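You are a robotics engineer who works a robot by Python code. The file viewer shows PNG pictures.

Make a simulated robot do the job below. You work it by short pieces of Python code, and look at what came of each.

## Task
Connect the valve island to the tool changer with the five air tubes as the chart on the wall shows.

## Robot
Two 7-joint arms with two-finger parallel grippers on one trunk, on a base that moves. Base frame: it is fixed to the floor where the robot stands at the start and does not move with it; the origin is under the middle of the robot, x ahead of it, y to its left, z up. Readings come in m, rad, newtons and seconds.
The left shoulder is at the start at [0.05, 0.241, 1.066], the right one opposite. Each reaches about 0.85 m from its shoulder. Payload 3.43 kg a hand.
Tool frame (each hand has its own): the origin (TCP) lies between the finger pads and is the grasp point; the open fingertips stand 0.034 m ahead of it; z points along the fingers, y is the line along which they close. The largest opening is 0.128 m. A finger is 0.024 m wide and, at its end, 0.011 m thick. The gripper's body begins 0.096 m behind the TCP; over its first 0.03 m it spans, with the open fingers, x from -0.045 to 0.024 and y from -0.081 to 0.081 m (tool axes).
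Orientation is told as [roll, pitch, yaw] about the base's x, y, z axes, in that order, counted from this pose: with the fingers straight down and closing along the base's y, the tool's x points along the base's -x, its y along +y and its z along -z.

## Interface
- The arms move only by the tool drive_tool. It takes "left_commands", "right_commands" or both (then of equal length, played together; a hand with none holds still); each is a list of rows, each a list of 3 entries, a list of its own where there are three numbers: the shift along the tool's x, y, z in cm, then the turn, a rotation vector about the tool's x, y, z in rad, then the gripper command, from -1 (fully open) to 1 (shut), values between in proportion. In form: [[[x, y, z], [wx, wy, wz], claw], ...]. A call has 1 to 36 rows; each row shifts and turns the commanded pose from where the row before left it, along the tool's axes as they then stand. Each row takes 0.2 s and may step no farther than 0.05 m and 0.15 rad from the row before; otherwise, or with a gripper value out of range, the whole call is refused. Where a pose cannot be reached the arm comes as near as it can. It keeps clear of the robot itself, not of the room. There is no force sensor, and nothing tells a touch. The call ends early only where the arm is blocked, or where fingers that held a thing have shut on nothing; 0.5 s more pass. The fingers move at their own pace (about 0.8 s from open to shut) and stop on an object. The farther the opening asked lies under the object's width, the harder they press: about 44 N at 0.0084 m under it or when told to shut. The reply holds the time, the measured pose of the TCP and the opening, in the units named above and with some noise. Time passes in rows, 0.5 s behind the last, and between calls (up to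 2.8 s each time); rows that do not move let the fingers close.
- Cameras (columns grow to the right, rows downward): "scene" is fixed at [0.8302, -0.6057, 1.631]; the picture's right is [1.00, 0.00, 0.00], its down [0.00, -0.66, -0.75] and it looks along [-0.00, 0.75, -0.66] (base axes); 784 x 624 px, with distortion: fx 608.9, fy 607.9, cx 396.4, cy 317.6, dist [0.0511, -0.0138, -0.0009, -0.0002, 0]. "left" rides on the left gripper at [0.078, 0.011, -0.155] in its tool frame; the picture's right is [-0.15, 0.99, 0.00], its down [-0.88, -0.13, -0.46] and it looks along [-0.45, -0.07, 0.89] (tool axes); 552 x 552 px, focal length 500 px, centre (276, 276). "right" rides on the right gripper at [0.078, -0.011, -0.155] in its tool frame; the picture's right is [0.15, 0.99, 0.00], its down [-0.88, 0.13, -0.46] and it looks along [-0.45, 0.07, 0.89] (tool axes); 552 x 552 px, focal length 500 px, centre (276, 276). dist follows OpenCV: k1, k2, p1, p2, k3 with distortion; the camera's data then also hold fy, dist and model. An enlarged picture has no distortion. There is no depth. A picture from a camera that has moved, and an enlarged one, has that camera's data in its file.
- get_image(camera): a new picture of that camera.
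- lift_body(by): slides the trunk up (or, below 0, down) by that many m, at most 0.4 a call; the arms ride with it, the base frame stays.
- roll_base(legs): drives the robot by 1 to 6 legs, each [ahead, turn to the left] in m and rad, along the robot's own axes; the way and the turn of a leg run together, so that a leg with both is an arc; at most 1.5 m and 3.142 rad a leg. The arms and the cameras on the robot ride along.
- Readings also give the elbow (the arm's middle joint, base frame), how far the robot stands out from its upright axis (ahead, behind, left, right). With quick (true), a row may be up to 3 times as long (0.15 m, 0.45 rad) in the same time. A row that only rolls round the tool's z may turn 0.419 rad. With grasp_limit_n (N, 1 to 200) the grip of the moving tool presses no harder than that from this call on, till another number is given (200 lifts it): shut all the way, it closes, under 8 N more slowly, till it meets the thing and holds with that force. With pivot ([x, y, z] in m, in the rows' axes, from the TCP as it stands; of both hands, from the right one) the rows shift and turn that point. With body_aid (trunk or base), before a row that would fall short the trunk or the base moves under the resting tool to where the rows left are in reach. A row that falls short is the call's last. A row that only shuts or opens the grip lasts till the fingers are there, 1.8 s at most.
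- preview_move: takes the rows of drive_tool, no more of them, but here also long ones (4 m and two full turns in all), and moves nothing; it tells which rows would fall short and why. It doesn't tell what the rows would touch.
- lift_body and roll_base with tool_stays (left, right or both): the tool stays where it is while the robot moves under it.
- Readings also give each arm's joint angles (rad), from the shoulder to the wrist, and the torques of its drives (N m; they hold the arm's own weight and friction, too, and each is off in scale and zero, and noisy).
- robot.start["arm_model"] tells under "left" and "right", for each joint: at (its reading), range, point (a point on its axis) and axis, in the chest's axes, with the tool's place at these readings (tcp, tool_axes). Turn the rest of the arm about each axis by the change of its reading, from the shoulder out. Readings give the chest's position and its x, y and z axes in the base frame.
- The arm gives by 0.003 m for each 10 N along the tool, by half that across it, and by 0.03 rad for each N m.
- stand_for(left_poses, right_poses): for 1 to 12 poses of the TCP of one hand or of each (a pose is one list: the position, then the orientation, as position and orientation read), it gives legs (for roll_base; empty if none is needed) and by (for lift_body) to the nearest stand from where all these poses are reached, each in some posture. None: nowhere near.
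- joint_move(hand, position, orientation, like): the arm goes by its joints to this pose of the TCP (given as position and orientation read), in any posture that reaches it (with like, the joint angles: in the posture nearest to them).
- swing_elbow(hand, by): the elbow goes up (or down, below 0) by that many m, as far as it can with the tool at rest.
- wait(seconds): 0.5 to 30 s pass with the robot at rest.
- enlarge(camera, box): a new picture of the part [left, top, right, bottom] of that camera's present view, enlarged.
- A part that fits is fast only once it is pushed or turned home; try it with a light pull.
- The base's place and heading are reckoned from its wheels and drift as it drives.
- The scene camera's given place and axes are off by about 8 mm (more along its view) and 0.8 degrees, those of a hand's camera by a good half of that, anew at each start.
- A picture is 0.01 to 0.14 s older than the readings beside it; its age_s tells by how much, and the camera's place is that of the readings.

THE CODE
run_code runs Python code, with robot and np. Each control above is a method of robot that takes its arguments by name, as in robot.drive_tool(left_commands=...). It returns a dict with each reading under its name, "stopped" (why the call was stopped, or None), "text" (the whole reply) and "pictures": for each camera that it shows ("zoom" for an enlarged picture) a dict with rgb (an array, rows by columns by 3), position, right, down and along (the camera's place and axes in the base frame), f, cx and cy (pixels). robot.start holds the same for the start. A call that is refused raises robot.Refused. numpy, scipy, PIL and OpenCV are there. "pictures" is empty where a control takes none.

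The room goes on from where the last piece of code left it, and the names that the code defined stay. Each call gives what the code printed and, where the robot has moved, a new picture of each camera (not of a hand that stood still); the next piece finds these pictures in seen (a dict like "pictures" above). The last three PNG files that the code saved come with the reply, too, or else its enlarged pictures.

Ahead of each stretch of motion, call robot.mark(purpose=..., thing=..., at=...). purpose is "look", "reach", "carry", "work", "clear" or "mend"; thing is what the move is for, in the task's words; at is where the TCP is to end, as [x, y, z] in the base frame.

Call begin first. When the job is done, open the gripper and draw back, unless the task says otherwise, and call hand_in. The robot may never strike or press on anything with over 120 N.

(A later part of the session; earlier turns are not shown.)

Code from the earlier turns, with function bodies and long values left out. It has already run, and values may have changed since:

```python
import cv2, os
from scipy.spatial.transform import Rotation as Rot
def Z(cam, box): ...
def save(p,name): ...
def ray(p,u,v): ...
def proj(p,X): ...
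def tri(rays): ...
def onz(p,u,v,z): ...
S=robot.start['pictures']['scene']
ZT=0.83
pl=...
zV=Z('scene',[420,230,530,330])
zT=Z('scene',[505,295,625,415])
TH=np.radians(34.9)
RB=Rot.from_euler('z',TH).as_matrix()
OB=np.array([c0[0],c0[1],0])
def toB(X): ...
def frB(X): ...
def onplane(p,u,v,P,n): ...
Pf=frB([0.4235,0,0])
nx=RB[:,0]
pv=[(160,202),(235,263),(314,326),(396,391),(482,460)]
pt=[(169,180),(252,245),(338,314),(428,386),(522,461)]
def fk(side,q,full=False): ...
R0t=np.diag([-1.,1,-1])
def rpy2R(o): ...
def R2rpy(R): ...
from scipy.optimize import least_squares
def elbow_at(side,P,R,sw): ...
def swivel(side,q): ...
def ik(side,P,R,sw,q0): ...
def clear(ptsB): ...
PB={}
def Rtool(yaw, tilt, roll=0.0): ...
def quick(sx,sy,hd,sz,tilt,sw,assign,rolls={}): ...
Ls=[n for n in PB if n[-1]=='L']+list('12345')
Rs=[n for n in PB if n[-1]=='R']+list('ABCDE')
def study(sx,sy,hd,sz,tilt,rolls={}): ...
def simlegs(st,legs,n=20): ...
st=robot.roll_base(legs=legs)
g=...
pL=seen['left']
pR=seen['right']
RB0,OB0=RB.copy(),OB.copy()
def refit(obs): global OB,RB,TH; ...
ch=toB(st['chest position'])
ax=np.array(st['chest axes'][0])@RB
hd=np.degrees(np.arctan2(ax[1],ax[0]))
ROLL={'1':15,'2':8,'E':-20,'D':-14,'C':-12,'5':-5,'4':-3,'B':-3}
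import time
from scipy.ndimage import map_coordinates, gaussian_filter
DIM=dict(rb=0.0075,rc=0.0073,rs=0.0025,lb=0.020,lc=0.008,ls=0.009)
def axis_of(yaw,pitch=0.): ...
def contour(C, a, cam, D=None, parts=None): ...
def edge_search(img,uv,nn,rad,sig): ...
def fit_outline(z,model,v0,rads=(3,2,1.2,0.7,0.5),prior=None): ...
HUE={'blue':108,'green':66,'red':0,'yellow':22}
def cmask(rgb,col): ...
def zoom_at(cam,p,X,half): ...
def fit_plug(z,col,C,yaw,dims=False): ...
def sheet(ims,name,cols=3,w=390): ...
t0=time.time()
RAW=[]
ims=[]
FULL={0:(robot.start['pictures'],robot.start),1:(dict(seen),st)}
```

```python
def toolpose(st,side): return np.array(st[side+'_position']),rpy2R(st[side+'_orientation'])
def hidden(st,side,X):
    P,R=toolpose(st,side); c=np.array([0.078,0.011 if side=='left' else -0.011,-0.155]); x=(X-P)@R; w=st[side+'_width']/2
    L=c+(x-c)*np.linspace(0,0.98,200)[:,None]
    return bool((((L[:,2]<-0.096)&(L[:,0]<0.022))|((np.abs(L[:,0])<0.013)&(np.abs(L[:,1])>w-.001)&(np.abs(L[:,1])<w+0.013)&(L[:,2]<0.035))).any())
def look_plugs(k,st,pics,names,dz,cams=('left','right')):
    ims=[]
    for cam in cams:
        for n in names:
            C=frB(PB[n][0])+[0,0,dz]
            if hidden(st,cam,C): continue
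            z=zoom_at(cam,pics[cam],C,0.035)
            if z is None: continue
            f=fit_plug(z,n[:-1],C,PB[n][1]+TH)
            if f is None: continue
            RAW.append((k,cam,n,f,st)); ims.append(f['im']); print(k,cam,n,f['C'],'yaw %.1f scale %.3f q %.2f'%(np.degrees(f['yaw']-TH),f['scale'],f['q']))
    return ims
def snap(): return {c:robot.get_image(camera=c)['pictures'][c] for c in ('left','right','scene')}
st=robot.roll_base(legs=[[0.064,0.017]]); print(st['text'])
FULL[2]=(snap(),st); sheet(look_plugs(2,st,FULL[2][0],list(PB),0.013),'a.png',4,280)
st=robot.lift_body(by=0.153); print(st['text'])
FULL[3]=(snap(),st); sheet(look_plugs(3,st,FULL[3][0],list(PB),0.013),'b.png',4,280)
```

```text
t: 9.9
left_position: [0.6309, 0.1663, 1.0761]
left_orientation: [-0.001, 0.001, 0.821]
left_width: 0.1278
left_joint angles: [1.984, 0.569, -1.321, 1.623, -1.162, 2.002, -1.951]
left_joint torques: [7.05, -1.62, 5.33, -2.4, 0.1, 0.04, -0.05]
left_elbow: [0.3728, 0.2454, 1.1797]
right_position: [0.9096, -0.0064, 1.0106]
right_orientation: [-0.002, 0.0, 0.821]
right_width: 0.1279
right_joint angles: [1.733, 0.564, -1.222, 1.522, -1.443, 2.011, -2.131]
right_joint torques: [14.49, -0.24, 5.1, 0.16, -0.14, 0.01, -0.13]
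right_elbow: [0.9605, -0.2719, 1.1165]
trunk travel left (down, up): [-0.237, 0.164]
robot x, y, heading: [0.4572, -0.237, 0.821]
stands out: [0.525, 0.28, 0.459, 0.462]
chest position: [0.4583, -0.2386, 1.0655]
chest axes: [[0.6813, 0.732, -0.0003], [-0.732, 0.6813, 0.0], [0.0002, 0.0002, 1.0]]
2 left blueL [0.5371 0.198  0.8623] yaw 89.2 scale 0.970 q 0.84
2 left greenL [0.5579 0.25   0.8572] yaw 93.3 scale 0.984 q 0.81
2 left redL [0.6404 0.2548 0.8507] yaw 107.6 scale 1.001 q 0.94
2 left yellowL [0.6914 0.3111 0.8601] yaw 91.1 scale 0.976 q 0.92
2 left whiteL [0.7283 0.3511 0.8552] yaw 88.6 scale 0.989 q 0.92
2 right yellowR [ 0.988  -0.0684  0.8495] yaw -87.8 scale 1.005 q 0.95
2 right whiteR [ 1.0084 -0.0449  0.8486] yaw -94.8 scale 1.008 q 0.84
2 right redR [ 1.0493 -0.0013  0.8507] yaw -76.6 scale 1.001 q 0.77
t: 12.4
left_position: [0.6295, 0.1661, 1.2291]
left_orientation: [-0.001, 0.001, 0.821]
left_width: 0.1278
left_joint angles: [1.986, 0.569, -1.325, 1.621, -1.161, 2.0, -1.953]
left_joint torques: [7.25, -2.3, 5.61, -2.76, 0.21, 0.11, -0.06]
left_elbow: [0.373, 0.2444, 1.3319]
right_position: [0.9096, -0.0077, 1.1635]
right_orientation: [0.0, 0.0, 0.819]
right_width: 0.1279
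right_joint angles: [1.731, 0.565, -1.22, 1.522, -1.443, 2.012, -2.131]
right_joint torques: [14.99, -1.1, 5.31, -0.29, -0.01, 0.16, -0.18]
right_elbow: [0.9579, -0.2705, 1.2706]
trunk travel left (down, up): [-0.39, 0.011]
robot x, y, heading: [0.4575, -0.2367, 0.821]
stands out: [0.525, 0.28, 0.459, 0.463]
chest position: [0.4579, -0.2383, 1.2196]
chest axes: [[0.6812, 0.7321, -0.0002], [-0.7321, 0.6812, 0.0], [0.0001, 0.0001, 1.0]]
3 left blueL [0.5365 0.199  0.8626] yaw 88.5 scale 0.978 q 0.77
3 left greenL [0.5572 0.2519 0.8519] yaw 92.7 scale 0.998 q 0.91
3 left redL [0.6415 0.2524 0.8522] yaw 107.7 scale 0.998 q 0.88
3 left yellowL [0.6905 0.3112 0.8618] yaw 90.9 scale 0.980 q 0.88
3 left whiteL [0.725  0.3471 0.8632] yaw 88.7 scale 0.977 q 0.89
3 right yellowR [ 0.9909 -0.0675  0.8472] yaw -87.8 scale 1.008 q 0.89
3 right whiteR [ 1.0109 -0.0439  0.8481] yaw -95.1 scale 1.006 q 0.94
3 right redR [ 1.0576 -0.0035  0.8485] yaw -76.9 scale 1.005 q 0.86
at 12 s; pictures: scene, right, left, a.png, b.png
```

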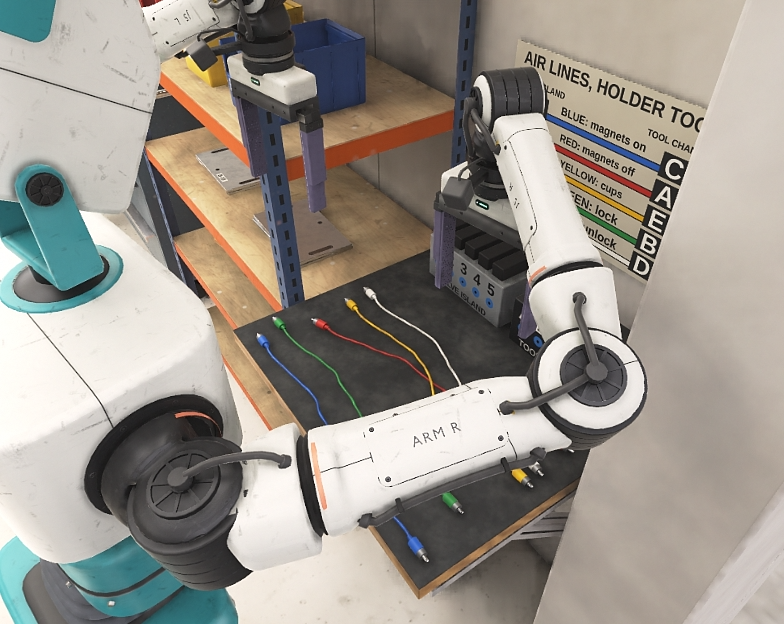

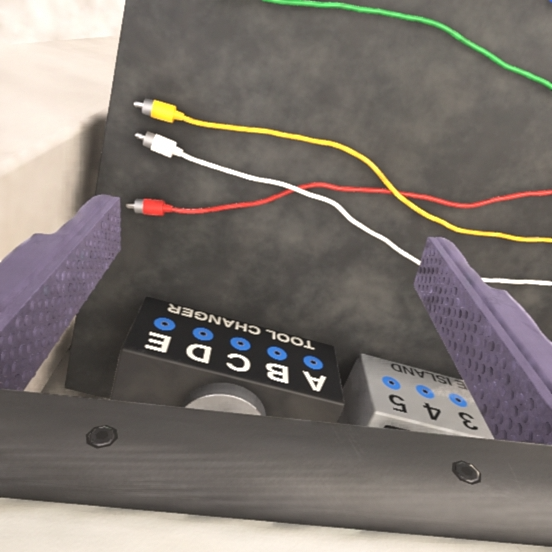

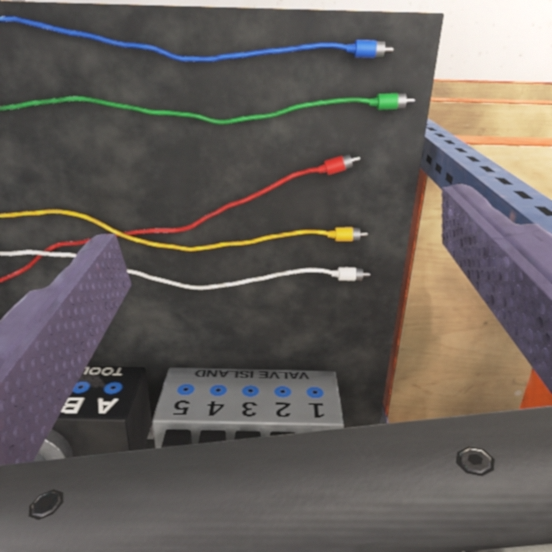

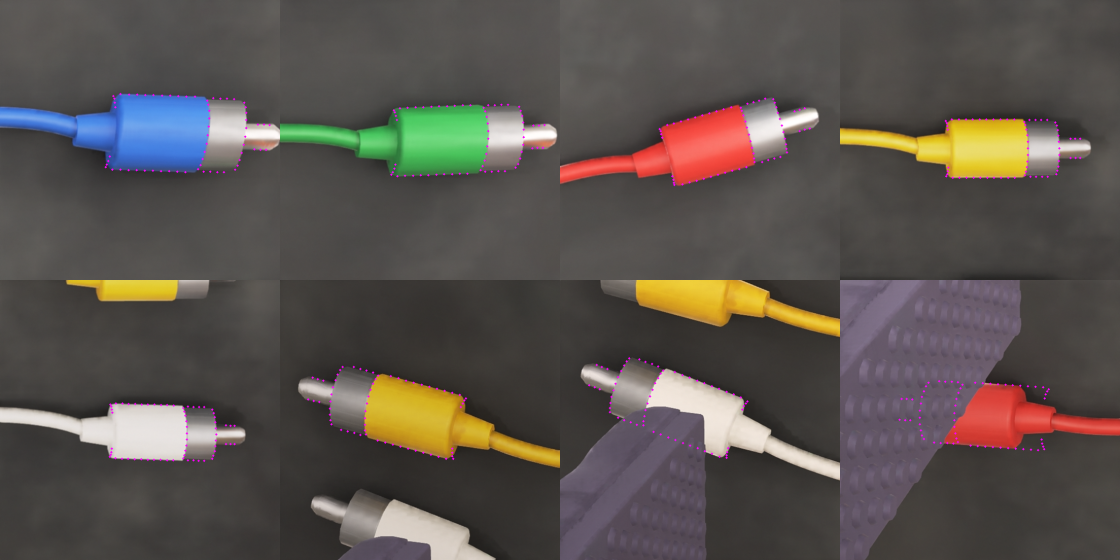

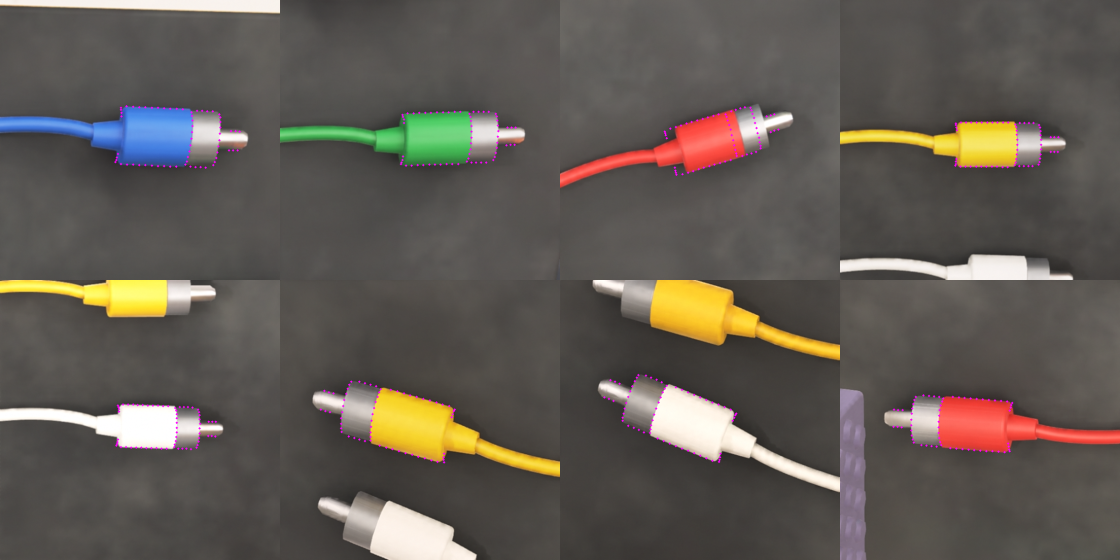

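```python
for side in ('left','right'):
    for k in FULL:
        p=FULL[k][0][side];P,R=toolpose(FULL[k][1],side)
        print(side,k,p['position'],(p['position']-P)@R,p['along']@R,p['right']@R, p['along'][2],p['right'][2])
print(repr(FULL[3][0]['left']['position'].tolist()), st['left_position'], st['left_orientation'], st['left_joint angles'])
def fit_outline(z,model,v0,rads=(2,1.2,0.7,0.5),prior=None):
    v=np.array(v0,float); P,T,N=model(v); pxmm=z['f']/np.linalg.norm(P.mean(0)-z['position'])/1000
    sg=max(1.,0.1*pxmm); img=cv2.GaussianBlur(z['rgb'].astype(np.float32),(0,0),sg)
    for rad in rads:
        P,T,N=model(v); uv=proj(z,P); t=proj(z,P+1e-4*T)-uv; t/=np.linalg.norm(t,axis=1)[:,None]; nn=t[:,::-1]*[1,-1]
        e,g=edge_search(img,uv,nn,rad*pxmm,1); w=np.clip((g*sg-1.5)/5,0,1)
        w*= (uv[:,0]>2)&(uv[:,1]>2)&(uv[:,0]<img.shape[1]-2)&(uv[:,1]<img.shape[0]-2)
        raw=lambda x:((proj(z,model(x)[0])-e)*nn).sum(1)/pxmm
        f=lambda x: w*raw(x) if prior is None else np.r_[w*raw(x),prior(x)]
        r=least_squares(f,v,loss='soft_l1',f_scale=0.1*rad,x_scale='jac'); v=r.x
    res=raw(v)
    return v,np.mean(w*np.exp(-0.5*(res/0.2)**2)),e,res,N
f=[r for r in RAW if r[0]==1 and r[2]=='greenR'][0][3]
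save(cv2.resize(f['z']['rgb'],None,fx=2,fy=2,interpolation=cv2.INTER_CUBIC),'a.png')
for r in RAW:
    f=r[3]; z=f['z']; C=onz(z,*proj(z,f['C']),0.848)
    def model(v): return contour(np.r_[v[0],v[1],C[2]],axis_of(v[2]),z['position'],dict(rb=v[3],rc=v[4],rs=v[5],lb=v[6],lc=v[7],ls=0.009))
    v,q,*_=fit_outline(z,model,[C[0],C[1],f['yaw'],0.0075,0.007,0.0023,0.02,0.008])
    print(r[:3],(v[3:]*1000).round(2),round(q,2))
```

```text
left 0 [0.3381 0.161  1.2314] [ 0.0763  0.0132 -0.1538] [-0.4528 -0.0648  0.8892] [-0.1462  0.9893 -0.0023] -0.8896 0.0012
left 1 [0.5329 0.0694 1.2316] [ 0.0773  0.01   -0.1542] [-0.4519 -0.0675  0.8894] [-0.1458  0.9893  0.0011] -0.8899 -0.0012
left 2 [0.5697 0.1166 1.2321] [ 0.0782  0.0108 -0.1559] [-0.4527 -0.0649  0.8893] [-0.1462  0.9892 -0.0022] -0.8897 0.0011
left 3 [0.5705 0.1175 1.3846] [ 0.0759  0.0099 -0.1554] [-0.4515 -0.0645  0.8899] [-0.1465  0.9892 -0.0025] -0.8903 0.0014
right 0 [ 0.399  -0.185   1.1658] [ 0.0781 -0.012  -0.1538] [-0.4509  0.0657  0.8902] [0.1482 0.9889 0.002 ] -0.8901 -0.001
right 1 [ 0.8237 -0.1227  1.1662] [ 0.0783 -0.0113 -0.1544] [-0.4528  0.0662  0.8892] [0.1452 0.9894 0.0003] -0.8897 -0.0011
right 2 [ 0.8636 -0.0708  1.1651] [ 0.0785 -0.0105 -0.1545] [-0.4497  0.0676  0.8907] [ 0.1463  0.9892 -0.0013] -0.8908 -0.0007
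right 3 [ 0.8646 -0.0705  1.3181] [ 0.0766 -0.01   -0.1546] [-0.4515  0.0653  0.8899] [0.147  0.9891 0.0021] -0.8899 -0.0021
[0.5705, 0.1175, 1.3846] [0.6295, 0.1661, 1.2291] [-0.001, 0.001, 0.821] [1.986, 0.569, -1.325, 1.621, -1.161, 2.0, -1.953]
(1, 'left', 'blueL') [ 7.71  7.2   2.37 21.64  8.26] 0.85
(1, 'left', 'redL') [ 7.79  7.26  1.15 19.8   8.16] 0.96
(1, 'left', 'yellowL') [ 7.59  7.07  0.95 21.07  8.25] 0.89
(1, 'left', 'whiteL') [ 7.69  7.17  2.34 21.29  8.29] 0.81
(1, 'right', 'greenR') [ 7.42  6.94  2.26 19.76  8.01] 0.91
(1, 'right', 'whiteR') [ 7.48  6.99  2.74 19.63  8.04] 0.87
(1, 'right', 'redR') [ 7.51  7.01  2.49 21.11  8.11] 0.83
(2, 'left', 'blueL') [ 7.81  7.28  2.67 21.53  8.27] 0.83
(2, 'left', 'greenL') [ 7.71  7.21  2.79 22.34  8.27] 0.85
(2, 'left', 'redL') [ 7.63  7.11  1.15 19.96  8.17] 0.96
(2, 'left', 'yellowL') [ 7.74  7.2   0.98 20.89  8.29] 0.88
(2, 'left', 'whiteL') [ 7.6   7.08  0.97 21.21  8.31] 0.89
(2, 'right', 'yellowR') [ 7.55  7.05  1.08 20.91  8.03] 0.86
(2, 'right', 'whiteR') [ 7.58  7.1   2.57 20.07  8.  ] 0.67
(2, 'right', 'redR') [     7.16      7.39      3.4  421744.97      7.66] 0.07
(3, 'left', 'blueL') [ 7.75  7.41  2.11 20.73  8.11] 0.77
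(3, 'left', 'greenL') [ 7.56  7.04  2.19 21.11  8.18] 0.83
(3, 'left', 'redL') [     7.53      7.        2.2  -53940.71  30742.07] 0.0
(3, 'left', 'yellowL') [ 7.79  7.2   0.96 20.35  8.24] 0.9
(3, 'left', 'whiteL') [ 7.74  7.12  0.99 20.59  8.26] 0.86
(3, 'right', 'yellowR') [ 7.48  6.98  2.27 20.26  8.02] 0.88
(3, 'right', 'whiteR') [ 7.58  7.04  1.2  19.79  8.02] 0.87
(3, 'right', 'redR') [ 7.49  7.01  2.25 20.64  8.07] 0.87
at 12 s; pictures: a.png
```

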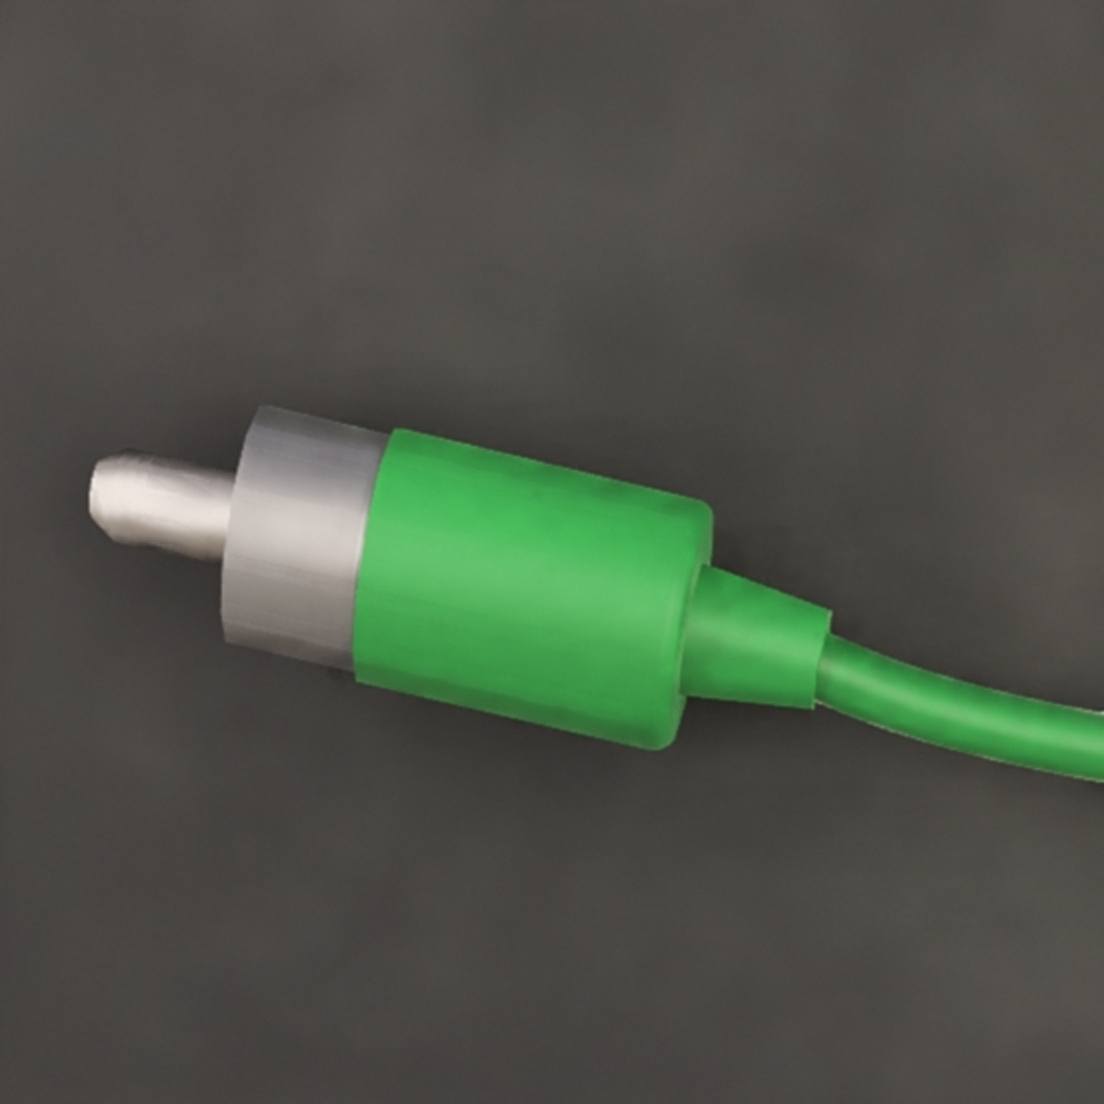

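```python
DIM.update(rc=0.007,rs=0.0024)
def fit_plug(z,col,C,yaw):
    pxmm=z['f']/np.linalg.norm(C-z['position'])/1000; k=int(8*pxmm)|1
    m=cv2.morphologyEx(cmask(z['rgb'],col),cv2.MORPH_CLOSE,np.ones((5,5),np.uint8))
    m=cv2.morphologyEx(m,cv2.MORPH_OPEN,cv2.getStructuringElement(cv2.MORPH_ELLIPSE,(k,k)))
    n,lab,stt,cen=cv2.connectedComponentsWithStats(m)
    if n<2: return None
    i=1+np.linalg.norm(cen[1:]-proj(z,C),axis=1).argmin(); C=onz(z,*cen[i],C[2]); o=z['position']
    cen_=lambda v: o+(np.r_[v[0],v[1],C[2]]-o)*v[3]
    model=lambda v: contour(cen_(v),axis_of(v[2]),o,parts=['body','collar','mid','front'])
    best=None
    for ds in (0,-0.0025,0.0025,-0.005):
        a=axis_of(yaw); r=fit_outline(z,model,[C[0]+ds*a[0],C[1]+ds*a[1],yaw,1.],prior=lambda x:[(x[3]-1)*5])
        if best is None or r[1]>best[1]: best=r
        if best[1]>0.85: break
    v,q,e,res,N=best
    im=z['rgb'].copy()
    for u in proj(z,model(v)[0]): cv2.circle(im,(int(round(u[0])),int(round(u[1]))),2,(255,0,255),-1)
    return dict(C=cen_(v),yaw=v[2],scale=v[3],q=q,im=im,z=z,res=res,N=N)
def ndir(z,X): u=proj(z,X); return np.array([(u[0]-z['cx'])/z['f'],(u[1]-z['cy'])/z['f']])
OBS=[]  # (stop, cam, name, normalised xy, yaw or None)
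for k,cam,n,f,s_ in RAW:
    g=fit_plug(f['z'],n[:-1],onz(f['z'],*proj(f['z'],f['C']),0.85),f['yaw']); print(k,cam,n,g['C'],round(g['q'],2),round(np.degrees(g['yaw']-TH),1))
    if g['q']>0.7: OBS.append((k,cam,n,ndir(g['z'],g['C']),np.linalg.norm(g['C']-g['z']['position'])))
YAW={}
for n,(z,a,b) in pl.items():
    g=fit_plug(z,n[:-1],OB0+RB0@PB[n][0],PB[n][1]+np.radians(34.9)); print('scene',n,g['C'],round(g['q'],2),round(np.degrees(g['yaw'])-34.9,1)); YAW[n]=g['yaw']-np.radians(34.9)
    if g['q']>0.6: OBS.append((-1,'scene',n,ndir(z,g['C']),None))
RING=0.0105
def fit_ring(z,X,Rb,im=None):
    ph=np.linspace(0,2*np.pi,48,endpoint=False); ey,ez=Rb[:,1],Rb[:,2]
    U=np.outer(np.cos(ph),ey)+np.outer(np.sin(ph),ez); T=np.outer(-np.sin(ph),ey)+np.outer(np.cos(ph),ez)
    model=lambda v:(X+v[0]*ey+v[1]*ez+v[2]*U,T,None)
    b=z['rgb'].astype(float); b=np.clip(b[...,2]-b[...,0],0,255); zz=dict(z,rgb=np.dstack([b]*3))
    v,q,e,res,N=fit_outline(zz,model,[0,0,RING],rads=(3,2,1,0.6),prior=lambda v:[(v[2]-RING)*300])
    if im is not None:
        for u in proj(z,model(v)[0]): cv2.circle(im,(int(round(u[0])),int(round(u[1]))),1,(255,0,255),-1)
    return X+v[0]*ey+v[1]*ez,v[2],q
for z,ns,uvs in ((zV,'12345',pv),(zT,'ABCDE',pt)):
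    for n,uv in zip(ns,uvs):
        X,r,q=fit_ring(z,onplane(z,*uv,Pf,nx),RB0); print(n,(X-OB0)@RB0,round(r*1000,2),round(q,2)); OBS.append((-1,'scene',n,ndir(z,X),None))
ims=[]
for cam,d in (('left',{'1':(315,392),'2':(283,391),'3':(250,391),'4':(218,390),'5':(186,389),'A':(114,388)}),('right',{'E':(164,324),'D':(202,334),'C':(240,344),'B':(277,353),'A':(314,362),'5':(392,383),'4':(425,392),'3':(459,400)})):
    p=FULL[3][0][cam]
    for n,uv in d.items():
        X=onplane(p,*uv,frB([0.4235,0,0]),RB[:,0]); z=zoom_at(cam,p,X,0.02); im=z['rgb'].copy()
        X,r,q=fit_ring(z,X,RB,im); ims.append(im); print(cam,n,toB(X),round(r*1000,2),round(q,2))
        if q>0.7: OBS.append((3,cam,n,ndir(z,X),None))
sheet(ims,'a.png',5,240)
```

```text
1 left blueL [0.5381 0.199  0.8589] 0.96 89.2
1 left redL [0.6398 0.2508 0.8607] 0.95 108.1
1 left yellowL [0.695  0.3158 0.853 ] 0.95 91.6
1 left whiteL [0.7281 0.3494 0.8579] 0.96 88.9
1 right greenR [ 0.8863 -0.1153  0.8453] 0.96 -86.1
1 right whiteR [ 1.0109 -0.0424  0.8482] 0.99 -95.3
1 right redR [ 1.0575 -0.0021  0.8491] 0.96 -77.2
2 left blueL [0.5371 0.1979 0.8627] 0.91 89.2
2 left greenL [0.558  0.2494 0.8589] 0.96 93.2
2 left redL [0.6398 0.2532 0.8548] 0.98 108.0
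2 left yellowL [0.6912 0.311  0.8604] 0.96 91.3
2 left whiteL [0.7285 0.3516 0.8545] 0.94 88.9
2 right yellowR [ 0.9879 -0.0684  0.8498] 0.97 -87.8
2 right whiteR [ 1.0077 -0.045   0.8501] 0.69 -95.1
2 right redR [1.0468 0.0002 0.8513] 0.31 -74.5
3 left blueL [0.5366 0.1988 0.8636] 0.89 89.2
3 left greenL [0.5572 0.2517 0.853 ] 0.88 93.1
3 left redL [0.6388 0.2528 0.8565] 0.97 108.0
3 left yellowL [0.6897 0.3098 0.8652] 0.97 91.4
3 left whiteL [0.7251 0.3473 0.8627] 0.94 89.0
3 right yellowR [ 0.9908 -0.0675  0.8477] 0.97 -87.9
3 right whiteR [ 1.01   -0.044   0.8507] 0.98 -95.3
3 right redR [ 1.0571 -0.0037  0.8497] 0.96 -77.1
scene blueL [0.5716 0.2401 0.8164] 0.92 89.3
scene greenL [0.601  0.2716 0.8333] 0.84 93.6
scene redL [0.6842 0.2604 0.8428] 0.88 108.5
scene yellowL [0.738  0.3259 0.8361] 0.85 91.8
scene whiteL [0.7742 0.3684 0.8303] 0.88 89.3
scene blueR [ 0.8554 -0.1833  0.834 ] 0.85 -90.4
scene greenR [ 0.9065 -0.1167  0.8401] 0.82 -86.3
scene yellowR [ 1.0134 -0.0736  0.8412] 0.96 -87.9
scene whiteR [ 1.0362 -0.0473  0.8358] 0.95 -95.2
scene redR [ 1.0888 -0.0026  0.8269] 0.98 -77.6
1 [ 0.4235 -0.0955  0.8724] 10.69 0.94
2 [ 0.4235 -0.1358  0.8724] 10.62 0.98
3 [ 0.4235 -0.176   0.8725] 10.63 0.99
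4 [ 0.4235 -0.2161  0.8726] 10.63 1.0
5 [ 0.4235 -0.2565  0.8727] 10.65 1.0
A [ 0.4235 -0.3469  0.8727] 10.65 0.99
B [ 0.4235 -0.3873  0.8727] 10.58 0.98
C [ 0.4235 -0.4276  0.8728] 10.6 0.95
D [ 0.4235 -0.4677  0.8729] 10.59 0.92
E [ 0.4235 -0.5083  0.873 ] 10.66 0.92
left 1 [ 0.4235 -0.0997  0.8895] 10.77 0.99
left 2 [ 0.4235 -0.1405  0.8889] 10.73 0.99
left 3 [ 0.4235 -0.1812  0.8883] 10.74 0.99
left 4 [ 0.4235 -0.2218  0.8877] 10.74 1.0
left 5 [ 0.4235 -0.2628  0.8872] 10.77 1.0
left A [ 0.4235 -0.3549  0.8858] 10.98 0.98
right E [ 0.4235 -0.5102  0.8852] 10.65 0.98
right D [ 0.4235 -0.4698  0.8849] 10.64 0.98
right C [ 0.4235 -0.4296  0.8847] 10.67 0.98
right B [ 0.4235 -0.3893  0.8844] 10.67 0.98
right A [ 0.4235 -0.3488  0.8841] 10.77 0.98
right 5 [ 0.4235 -0.2578  0.8834] 10.63 0.99
right 4 [ 0.4235 -0.217   0.8831] 10.64 0.98
right 3 [ 0.4235 -0.1766  0.8829] 10.63 0.97
at 12 s; pictures: a.png
```

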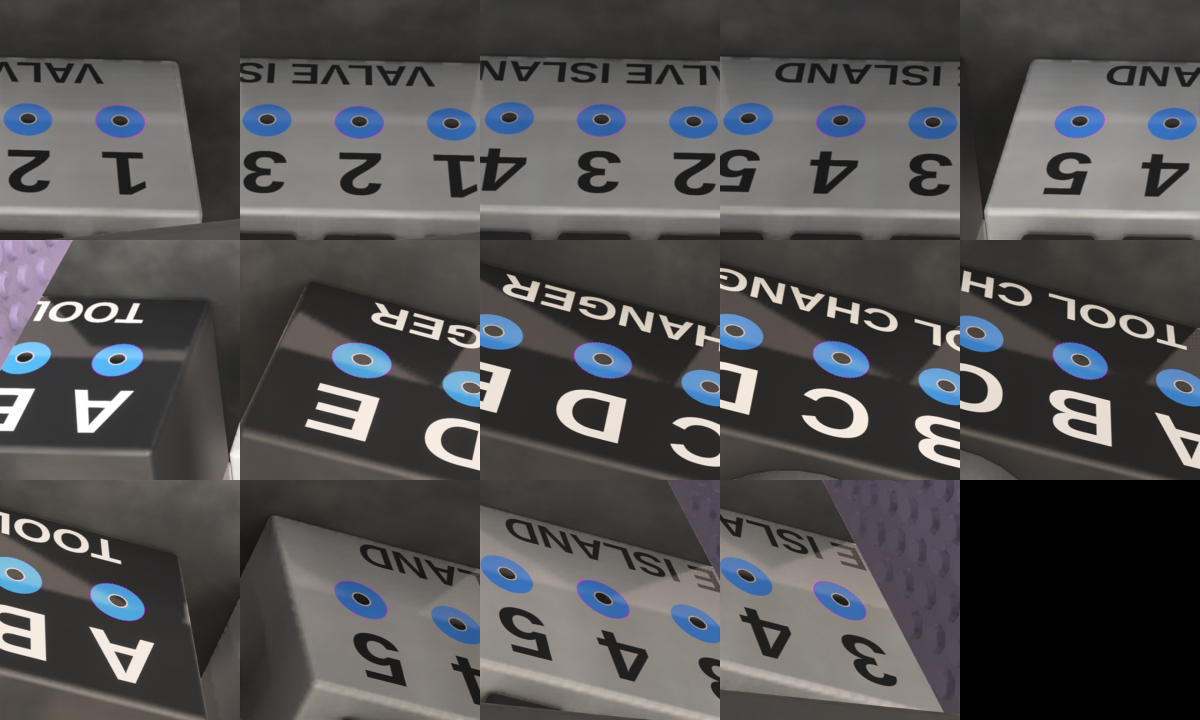

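```python
MOUNT={}
for side,sg in (('left',1),('right',-1)):
    al=np.array([-0.4518,-sg*0.0664,0.8897]);al/=np.linalg.norm(al); ri=np.array([-sg*0.146,0.9893,0]);ri-=al*(ri@al);ri/=np.linalg.norm(ri)
    MOUNT[side]=(np.array([0.0777,sg*0.0112,-0.1547]),np.stack([ri,np.cross(al,ri),al],1))
rv=lambda v: Rot.from_rotvec(v).as_matrix()
lg=lambda R: Rot.from_matrix(R).as_rotvec()
def camR(p): return Rot.from_matrix(np.stack([p['right'],p['down'],p['along']],1)).as_matrix()
def toolB(st,pics,side):
    P,R=toolpose(st,side)
    if pics is not None and side in pics:
        p=pics[side]; R2=camR(p)@MOUNT[side][1].T; R=R@rv(0.5*lg(R.T@R2)); P=(P+p['position']-R@MOUNT[side][0])/2
    return toB(P),RB.T@R
TOOL={(k,s):toolB(FULL[k][1],FULL[k][0],s) for k in (1,2,3) for s in ('left','right')}
SC0=((S['position']-OB0)@RB0,RB0.T@camR(S))
PIDX={n:i for i,n in enumerate('12345ABCDE')}
PAR={}; EXTRA=[]
def port_of(v,n):
    i=PIDX[n]; s=i*v[4]+(v[5] if i>4 else 0)
    return np.array([v[0]+s*np.sin(v[3]),v[1]-s*np.cos(v[3]),v[2]])
def he(side,par=None):
    v=(par or PAR)['he'+side]; return MOUNT[side][0]+v[:3],MOUNT[side][1]@rv(v[3:6])
def tool_of(k,side,par=None):
    P,R=TOOL[k,side]; v=(par or PAR).get(('v',k,side),np.zeros(6)); return P+v[:3],rv(v[3:])@R
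def cam_of(k,cam,par=None):
    par=par or PAR
    if cam=='scene': v=par['scene']; return SC0[0]+v[:3],rv(v[3:])@SC0[1]
    P,R=tool_of(k,cam,par); t,Q=he(cam,par); return P+R@t,R@Q
def point_of(n,par=None):
    par=par or PAR
    if n in PIDX: return port_of(par['ports'],n)
    return par['p',n]+[0,0,par['zp'][0]]
def BA(verbose=True):
    pri={'scene':(np.zeros(6),[.03,.03,.015,.03,.03,.03]),'ports':([0.4235,-0.097,0.885,0,0.04,0.05],[.03,.03,.03,.03,.0002,.002]),'zp':([0.85],[.03])}
    for s in ('left','right'): pri['he'+s]=(np.zeros(6),[.004]*3+[.008]*3)
    groups={}
    for o in OBS:
        k,cam,n=o[:3]; groups.setdefault((k,cam),[]).append(o)
        if cam!='scene': pri['v',k,cam]=(np.zeros(6),[.003,.003,.0005,.0008,.0008,.004] if k==1 else [.0005]*3+[.0008]*3)
        if n not in PIDX: pri['p',n]=(np.r_[PB[n][0][:2],0],[.05,.05,.00015])
    keys=list(pri); off={};i=0
    for k in keys:
        off[k]=slice(i,i+len(pri[k][0])); i+=len(pri[k][0]); PAR.setdefault(k,np.array(pri[k][0],float))
    N=i; x0=np.concatenate([pri[k][0] for k in keys]); sd=np.concatenate([pri[k][1] for k in keys])
    def gres(k,cam,os_):
        c,Q=cam_of(k,cam); X=(np.array([point_of(o[2]) for o in os_])-c)@Q
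        return ((X[:,:2]/X[:,2:]-np.array([o[3] for o in os_]))/np.hypot(0.00015,0.00008/X[:,2:])).ravel()
    terms=[((lambda k=k,cam=cam,os_=os_: gres(k,cam,os_)),(['scene'] if cam=='scene' else ['he'+cam,('v',k,cam)])+['ports','zp']+list({('p',o[2]) for o in os_ if o[2] not in PIDX}),(k,cam)) for (k,cam),os_ in groups.items()]+EXTRA
    for it in range(8):
        x=np.concatenate([PAR[k] for k in keys]); H=np.diag(1/sd**2); g=(x-x0)/sd**2
        for f,deps,_ in terms:
            r=f(); cols=[];idx=[]
            for d in deps:
                for j in range(len(PAR[d])):
                    PAR[d][j]+=1e-6; cols.append((f()-r)/1e-6); PAR[d][j]-=1e-6; idx.append(off[d].start+j)
            J=np.array(cols).T; w=1/(1+(r/3)**2)**(0.5 if it<3 else 1); H[np.ix_(idx,idx)]+=J.T@(w[:,None]*J); g[idx]+=J.T@(w*r)
        dx=-np.linalg.solve(H,g)
        for k in keys: PAR[k]=PAR[k]+dx[off[k]]
        if np.abs(dx).max()<2e-5 and it>=3: break
    C=np.sqrt(np.diag(np.linalg.inv(H)))
    if verbose:
        for k in ('heleft','heright','ports','zp'): print(k,(PAR[k]*1000).round(2),'+-',(C[off[k]]*1000).round(2))
        for f,_,name in terms[-(verbose if verbose is not True else 99):]: print(name,'rms %.2f'%np.sqrt(np.mean(f()**2)),len(f())//2,(PAR.get(('v',)+tuple(name),np.zeros(0))*1000).round(1))
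BA()
for n in PB: print(n,point_of(n),np.degrees(YAW[n]).round(1))
print(PAR['scene'], toB(st['chest position']), TOOL[3,'left'][0],TOOL[3,'right'][0],toB(st['left_elbow']),toB(st['right_elbow']))
```

```text
heleft [-1.89 -0.24  5.47 -0.09 -2.08 -6.96] +- [2.99 2.98 2.85 2.62 3.13 4.58]
heright [ 1.72  0.37 -4.57  3.11 -0.75  3.79] +- [2.99 2.96 2.85 3.24 2.99 4.66]
ports [ 418.15 -100.72  891.3    -0.4    40.05   50.05] +- [3.27 3.38 3.08 5.14 0.12 0.2 ]
zp [853.54] +- [3.09]
(1, 'left') rms 0.97 4 [-1.2 -0.6 -0.  -0.  -0.1 -0.9]
(1, 'right') rms 0.26 3 [-1.7 -1.2 -0.1  0.   0.1 -0.1]
(2, 'left') rms 0.59 5 [-0.3  0.1  0.2  0.1  0.4 -0.6]
(2, 'right') rms 0.06 1 [ 0.1 -0.2  0.1 -0.1 -0.1  0. ]
(3, 'left') rms 0.49 11 [ 0.4 -0.  -0.2 -0.1 -0.3  0.7]
(3, 'right') rms 0.42 11 [-0.1  0.2  0.1  0.1 -0.  -0.1]
(-1, 'scene') rms 0.45 20 []
blueL [ 0.0302 -0.0739  0.8536] 89.3
greenL [ 0.0776 -0.0467  0.8535] 93.6
redL [ 0.1433 -0.0939  0.8535] 108.5
yellowL [ 0.2213 -0.078   0.8536] 91.8
whiteL [ 0.2713 -0.0699  0.8536] 89.3
blueR [ 0.0273 -0.5629  0.8535] -90.4
greenR [ 0.1091 -0.5348  0.8535] -86.3
yellowR [ 0.2216 -0.56    0.8536] -87.9
whiteR [ 0.2519 -0.5537  0.8535] -95.2
redR [ 0.3137 -0.5507  0.8535] -77.6
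[ 0.004  -0.0055  0.0102  0.0057  0.0023  0.0033] [-0.3002 -0.3701  1.2196] [ 0.0835 -0.1549  1.2295] [ 0.1988 -0.4624  1.1634] [-0.0729  0.0641  1.3319] [ 0.0762 -0.7007  1.2706]
at 12 s; pictures: none, as the robot has not moved
```

```python
from scipy.interpolate import PchipInterpolator
TILT=np.radians(30); GZ=0.033   # grasp point on the tool's z
def claw(w): return float(np.clip(1-2*w/0.128,-1,1))
def vec2pose(v):  # v = grasp point xyz, yaw, tilt, roll
    R=Rtool(v[3],v[4],v[5]); return np.array(v[:3])-GZ*R[:,2],R
def pose2vec(P,R):
    y,r,t=Rot.from_matrix(R@R0t).as_euler('ZXY'); return np.r_[P+GZ*R[:,2],y,-t,r]
CMD={s:pose2vec(*tool_of(3,s)) for s in ('left','right')}; GR={'left':-1.,'right':-1.}; K=3
def path(side,wps,n,ts=None):
    V=np.array([CMD[side]]+list(wps),float)
    if ts is None:
        d=np.hypot(np.linalg.norm(np.diff(V[:,:3],axis=0),axis=1),0.2*np.linalg.norm(np.diff(V[:,3:],axis=0),axis=1))+1e-6; ts=np.cumsum(d)/d.sum()
    u=np.arange(1,n+1)/n; s=0.35*u+0.65*(3*u*u-2*u**3)
    return PchipInterpolator(np.r_[0,ts],V)(s)
def rows_of(side,V,g):
    P,R=vec2pose(CMD[side]); rows=[]
    for v,gi in zip(V,g):
        P2,R2=vec2pose(v); rows.append([((P2-P)@R*100).tolist(),lg(R.T@R2).tolist(),float(gi)]); P,R=P2,R2
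    return rows
SPH=np.array([[0,0,-0.236,0.058],[0,0,-0.18,0.048],[0,0.045,-0.125,0.036],[0,-0.045,-0.125,0.036],[-0.02,0,-0.13,0.035],[0.085,0,-0.165,0.035],[0,0,-0.06,0.03],[0,0,0.01,0.028]])
def chestB():
    return toB(st['chest position']),RB.T@Rot.from_matrix(np.array(st['chest axes']).T).as_matrix()
def check(paths):
    ch,Rh=chestB(); n=max(len(v) for v in paths.values()); sp={}
    for side in ('left','right'):
        V=paths.get(side,[CMD[side]]*n); sp[side]=[]; cl=[];dm=0;hc=9; sg=1 if side=='left' else -1
        for v in V:
            P,R=vec2pose(v); X=P+SPH[:,:3]@R.T; sp[side].append(X); Pc=(P-ch)@Rh;Rc=Rh.T@R; Sx=np.array([0.05,sg*0.2412,0]); W=Pc-0.236*Rc[:,2]; dm=max(dm,np.linalg.norm(W-Sx))
            hc=min(hc,(np.minimum(np.hypot(np.maximum(0.11-X[:,0],0),np.maximum(0.015-X[:,1],0)),np.hypot(np.maximum(0.25-X[:,0],0),np.maximum(X[:,1]+0.615,0)))-SPH[:,3]).min())
            c=9
            for sw in (70,90,110):
                E=elbow_at(side,Pc,Rc,np.radians(sw))
                if E is not None: c=min(c,clear(np.array([Sx,Sx,Sx,E,(E+W)/2,W])@Rh.T+ch))
            cl.append(c)
        if side in paths: print(side,'arm axis clearance %.3f (row %d) hand %.3f reach %.3f'%(min(cl),np.argmin(cl),hc,dm))
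    hh=min((np.linalg.norm(a[:,None]-b[None],axis=2)-SPH[:,3][:,None]-SPH[:,3][None]).min() for a,b in zip(sp['left'],sp['right'])); print('hand-hand %.3f'%hh)
def go(paths,grips={},dry=False,**kw):
    global st,K
    args={};gl={}
    for s,V in paths.items():
        g=grips.get(s,GR[s]); g=np.full(len(V),g) if np.isscalar(g) else np.array(g); gl[s]=g[-1]; args[s+'_commands']=rows_of(s,V,g)
    if dry:
        check(paths); print('max step',[(round(max(np.linalg.norm(r[0]) for r in a),2),round(max(np.linalg.norm(r[1]) for r in a),3)) for a in args.values()]); print(robot.preview_move(**args)['text']); return
    st=robot.drive_tool(**args,**kw); K+=1
    for s,V in paths.items(): CMD[s]=np.array(V[-1]); GR[s]=gl[s]
    pics=snap(); FULL[K]=(pics,st)
    extra=[l for l in st['text'].split('\n') if not l.startswith(('left_','right_','t:','trunk','robot','stands','chest'))]
    print('stop',K,'t',st['t'],'stopped',st['stopped'],extra,'chest z',st['chest position'][2])
    for s in ('left','right'):
        TOOL[K,s]=toolB(st,pics,s); d=pose2vec(*TOOL[K,s])-CMD[s]
        print('  ',s,'meas-cmd mm/mrad',(d*1000).round(1),'w %.4f'%st[s+'_width'],'sw %.0f'%np.degrees(swivel(s,st[s+'_joint angles'])),'tq',st[s+'_joint torques'])
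def gvec(n,up=0.,back=0.): return np.r_[point_of(n)+[0,0,up]-back*axis_of(YAW[n]),YAW[n],TILT,0]
n=20
pp={'left':path('left',[np.r_[0.17,-0.15,1.07,0.8,0.3,0],gvec('whiteL',0.10,0.025)],n),'right':path('right',[gvec('whiteR',0.10,0.025)],n)}
go(pp,dry=True)
```

```text
left arm axis clearance 0.100 (row 13) hand 0.093 reach 0.571
right arm axis clearance 0.112 (row 19) hand 0.070 reach 0.521
hand-hand 0.012
max step [(np.float64(2.05), np.float64(0.098)), (np.float64(1.29), np.float64(0.125))]
every row is in reach
at 12 s; pictures: scene
```

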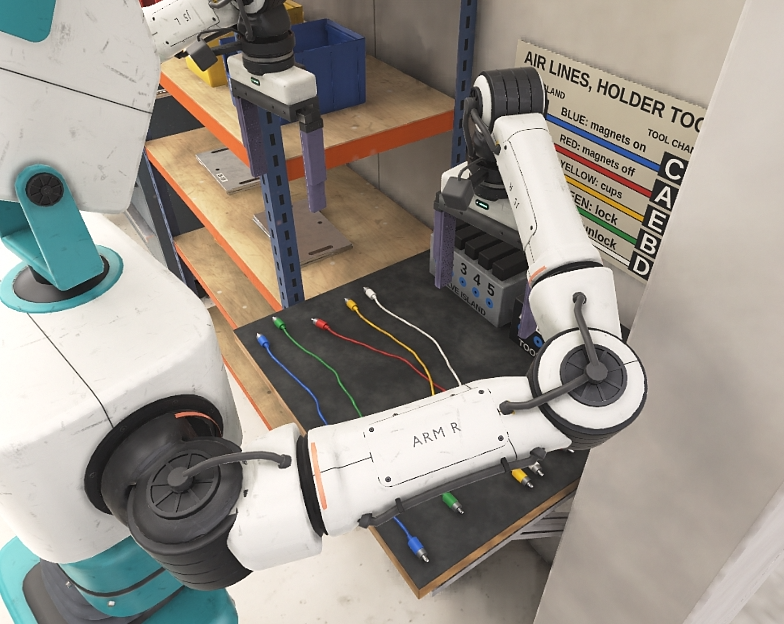

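```python
n=20
pp={'left':path('left',[np.r_[0.17,-0.14,1.07,0.8,0.3,0],gvec('whiteL',0.10)],n),'right':path('right',[gvec('whiteR',0.10)],n)}
check(pp)
def mark(purpose,thing,v): robot.mark(purpose=purpose,thing=thing,at=frB(vec2pose(v)[0]).round(4).tolist())
mark('reach','white air tube, both ends',gvec('whiteL'))
go(pp,{s:np.linspace(-1,claw(0.05),n) for s in pp})
def picB(k,cam,z=None):
    z=dict(z or FULL[k][0][cam]); c,Q=cam_of(k,cam); z.update(position=c,right=Q[:,0],down=Q[:,1],along=Q[:,2]); return z
def hiddenB(side,X,m=0.):
    P,R=tool_of(K,side); c=he(side)[0]; x=(X-P)@R; w=st[side+'_width']/2
    L=c+(x-c)*np.linspace(0,0.98,200)[:,None]
    return bool((((L[:,2]<-0.096)&(L[:,0]<0.026))|((np.abs(L[:,0])<0.012)&(np.abs(L[:,1])>w)&(np.abs(L[:,1])<w+0.011)&(L[:,2]<0.034))).any())
ONTABLE=set(PB)
def measure(cams=('left','right'),name='a.png',qmin=0.75):
    ims=[]; OBS[:]=[o for o in OBS if not(o[0]==K and o[1] in cams)]
    for cam in cams:
        p=picB(K,cam); s=''
        for n in sorted(ONTABLE)+list(PIDX):
            X=point_of(n)
            if hiddenB(cam,X): continue
            z=zoom_at(cam,p,X,0.018 if n in PIDX else 0.032)
            if z is None: continue
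            z=picB(K,cam,z)
            if n in PIDX: im=z['rgb'].copy(); Y,r,q=fit_ring(z,X,np.eye(3),im); yw=''
            else:
                f=fit_plug(z,n.rstrip('0123456789')[:-1],X,YAW[n])
                if f is None: continue
                Y,q,im=f['C'],f['q'],f['im']; yw=' yaw %.1f sc %.3f'%(np.degrees(f['yaw']),f['scale'])
            e=(ndir(z,Y)-ndir(z,X))*np.linalg.norm(X-z['position'])*1000
            s+=' %s q%.2f (%.1f,%.1f)%s;'%(n,q,*e,yw); ims.append(im)
            if q>qmin and n not in PLUGGED: OBS.append((K,cam,n,ndir(z,Y),None))
        print(cam,s)
    if ims and name: sheet(ims,name,5,240)
PLUGGED=set()
measure(); BA()
```

```text
left arm axis clearance 0.094 (row 14) hand 0.068 reach 0.567
right arm axis clearance 0.100 (row 19) hand 0.045 reach 0.509
hand-hand 0.054
stop 4 t 16.9 stopped None ["left joints allow a turn about the tool's z of: [1.92, -4.014]", "right joints allow a turn about the tool's z of: [3.491, -2.443]"] chest z 1.2191
   left meas-cmd mm/mrad [-0.4  0.3  0.8 -1.2 -2.7 -0.2] w 0.0498 sw 115 tq [10.76, -0.77, 3.74, -2.59, -0.54, 0.2, 0.03]
   right meas-cmd mm/mrad [-0.8  1.3  1.5  1.7 -1.  -2.2] w 0.0500 sw 107 tq [15.96, -0.65, 4.65, -0.82, -0.39, 0.43, -0.06]
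left  whiteL q0.89 (1.3,2.3) yaw 89.4 sc 1.003; yellowL q0.87 (1.1,2.0) yaw 91.9 sc 0.985;
right  greenR q0.56 (-6.0,8.8) yaw -86.4 sc 0.985; redR q0.92 (-9.0,7.0) yaw -77.5 sc 0.987; whiteR q0.96 (-7.5,7.2) yaw -95.5 sc 0.999; yellowR q0.93 (-7.0,6.9) yaw -88.3 sc 0.981;
heleft [ 0.63  0.82  4.14 -0.23 -5.68  0.41] +- [1.15 1.15 1.93 1.8  2.   1.34]
heright [ 6.17  0.84 -6.68  5.32 -3.75 11.37] +- [1.13 0.87 2.01 2.1  1.93 1.44]
ports [ 416.1  -103.37  892.62   -8.59   40.06   50.07] +- [0.77 0.65 2.45 1.45 0.09 0.16]
zp [854.88] +- [2.47]
(1, 'left') rms 1.15 4 [-1.3 -0.2 -0.   0.  -0.1 -0.7]
(1, 'right') rms 0.15 3 [-1.9 -0.9 -0.1  0.   0.1  0. ]
(2, 'left') rms 0.47 5 [-0.3  0.   0.2  0.1  0.4 -0.5]
(2, 'right') rms 0.04 1 [-0.  -0.1  0.  -0.1  0.  -0. ]
(3, 'left') rms 0.49 11 [ 0.4 -0.1 -0.2 -0.2 -0.3  0.9]
(3, 'right') rms 0.47 11 [ 0.1  0.1  0.1  0.  -0.1 -0.1]
(-1, 'scene') rms 0.46 20 []
(4, 'left') rms 0.66 2 [-0.1 -0.  -0.  -0.   0.2 -0.3]
(4, 'right') rms 0.47 3 [ 0.1  0.1  0.1  0.  -0.   0. ]
at 17 s; pictures: scene, right, left, a.png
```

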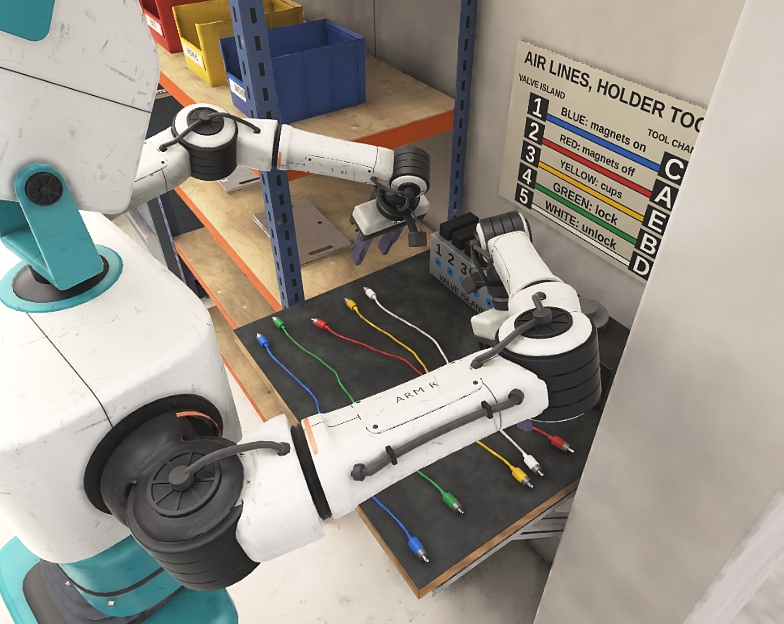

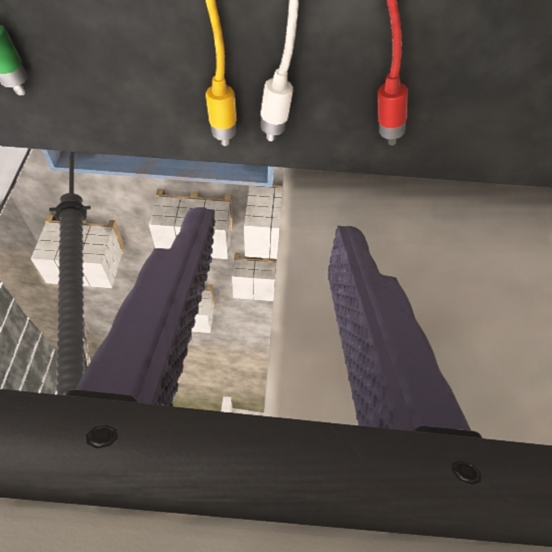

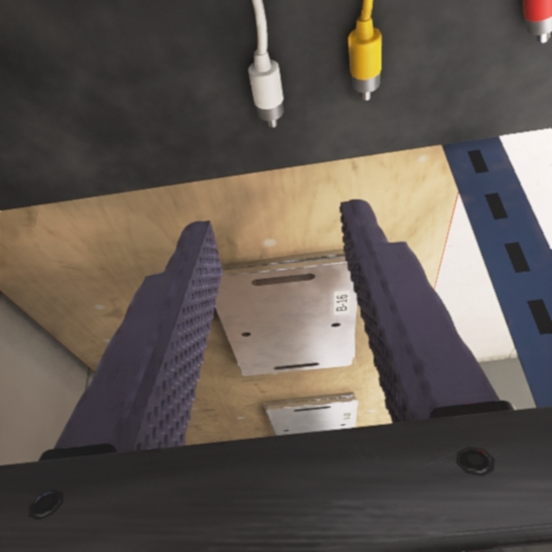

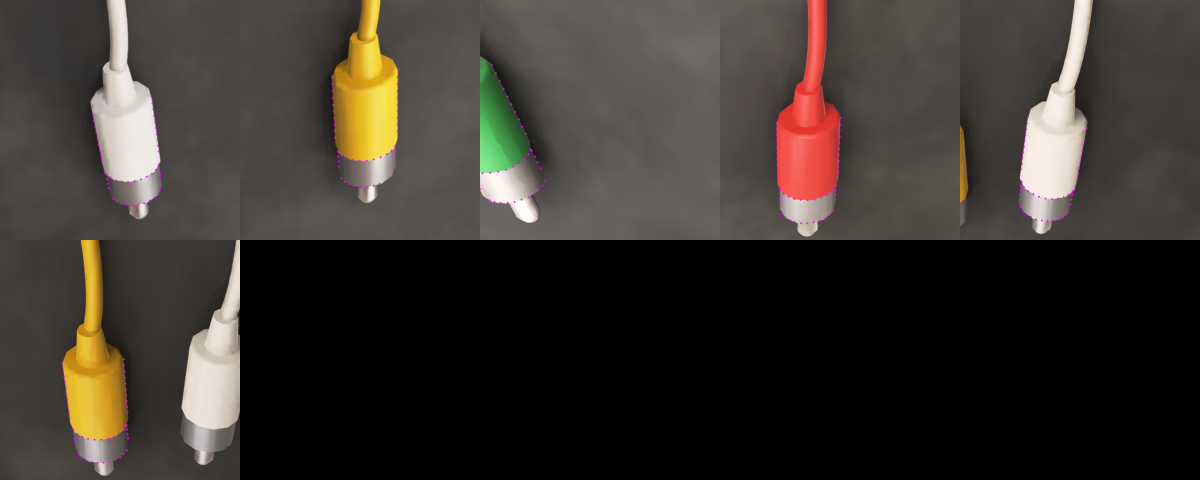

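```python
FZ={}
ims=[]
for cam,boxes in (('left',[[150,205,240,295],[325,185,415,275]]),('right',[[145,195,235,285],[315,212,405,302]])):
    for sg,b in zip((-1,1),boxes):
        z=Z(cam,b); FZ[K,cam,sg]=(z,st[cam+'_width']); im=z['rgb'].copy(); t,Q=he(cam); zz=dict(z,position=t,right=Q[:,0],down=Q[:,1],along=Q[:,2]); w=st[cam+'_width']/2
        pts=np.array([[0.012,sg*w,0.034],[0.012,sg*(w+0.011),0.034],[-0.012,sg*(w+0.011),0.034],[-0.012,sg*w,0.034],[0.012,sg*w,0.034],[0.012,sg*w,0.0],[-0.012,sg*w,0.0],[-0.012,sg*w,0.034]])
        im=(255*(im/255.)**0.6).astype(np.uint8)
        cv2.polylines(im,[proj(zz,pts).round().astype(np.int32)],False,(0,255,0),1); ims.append(im)
sheet(ims,'a.png',2,552)
```

```text
at 17 s; pictures: a.png
```

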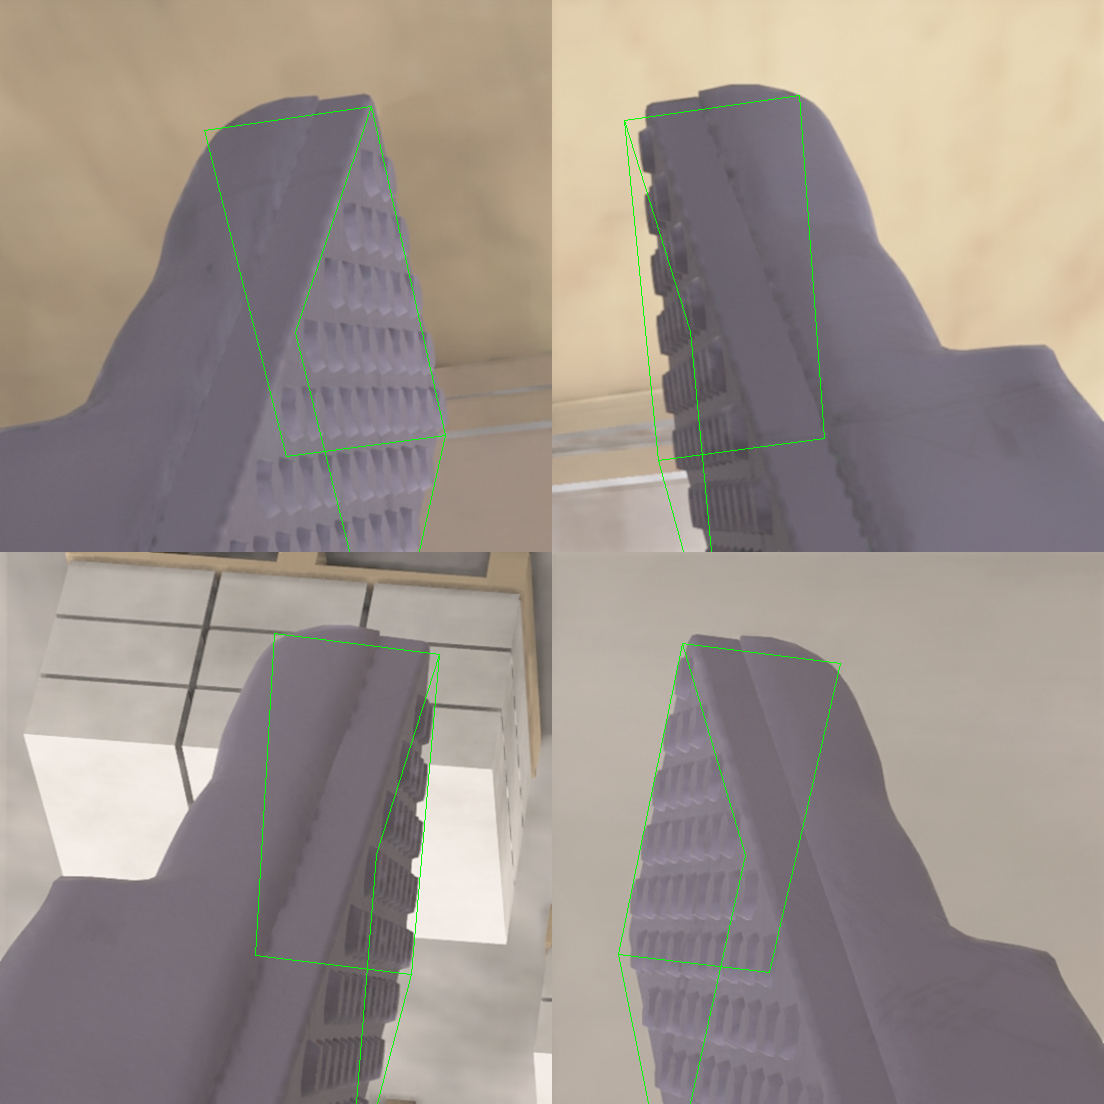

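```python
ims=[];CR=[]
for cam,k,c in (('left',0,(108,237)),('left',2,(448,188)),('right',0,(114,199)),('right',0,(434,239))):
    im=FULL[k][0][cam]['rgb'][c[1]-15:c[1]+15,c[0]-15:c[0]+15]; im=(255*(im/255.)**0.7).astype(np.uint8)
    ims.append(cv2.resize(im,(480,480),interpolation=cv2.INTER_CUBIC)); CR.append(c)
sheet(ims,'a.png',2,480)
z=FZ[4,'left',-1][0]; print(z['f'],z['cx'],z['cy'])
```

```text
3066.8 772.8 435.5
at 17 s; pictures: a.png
```

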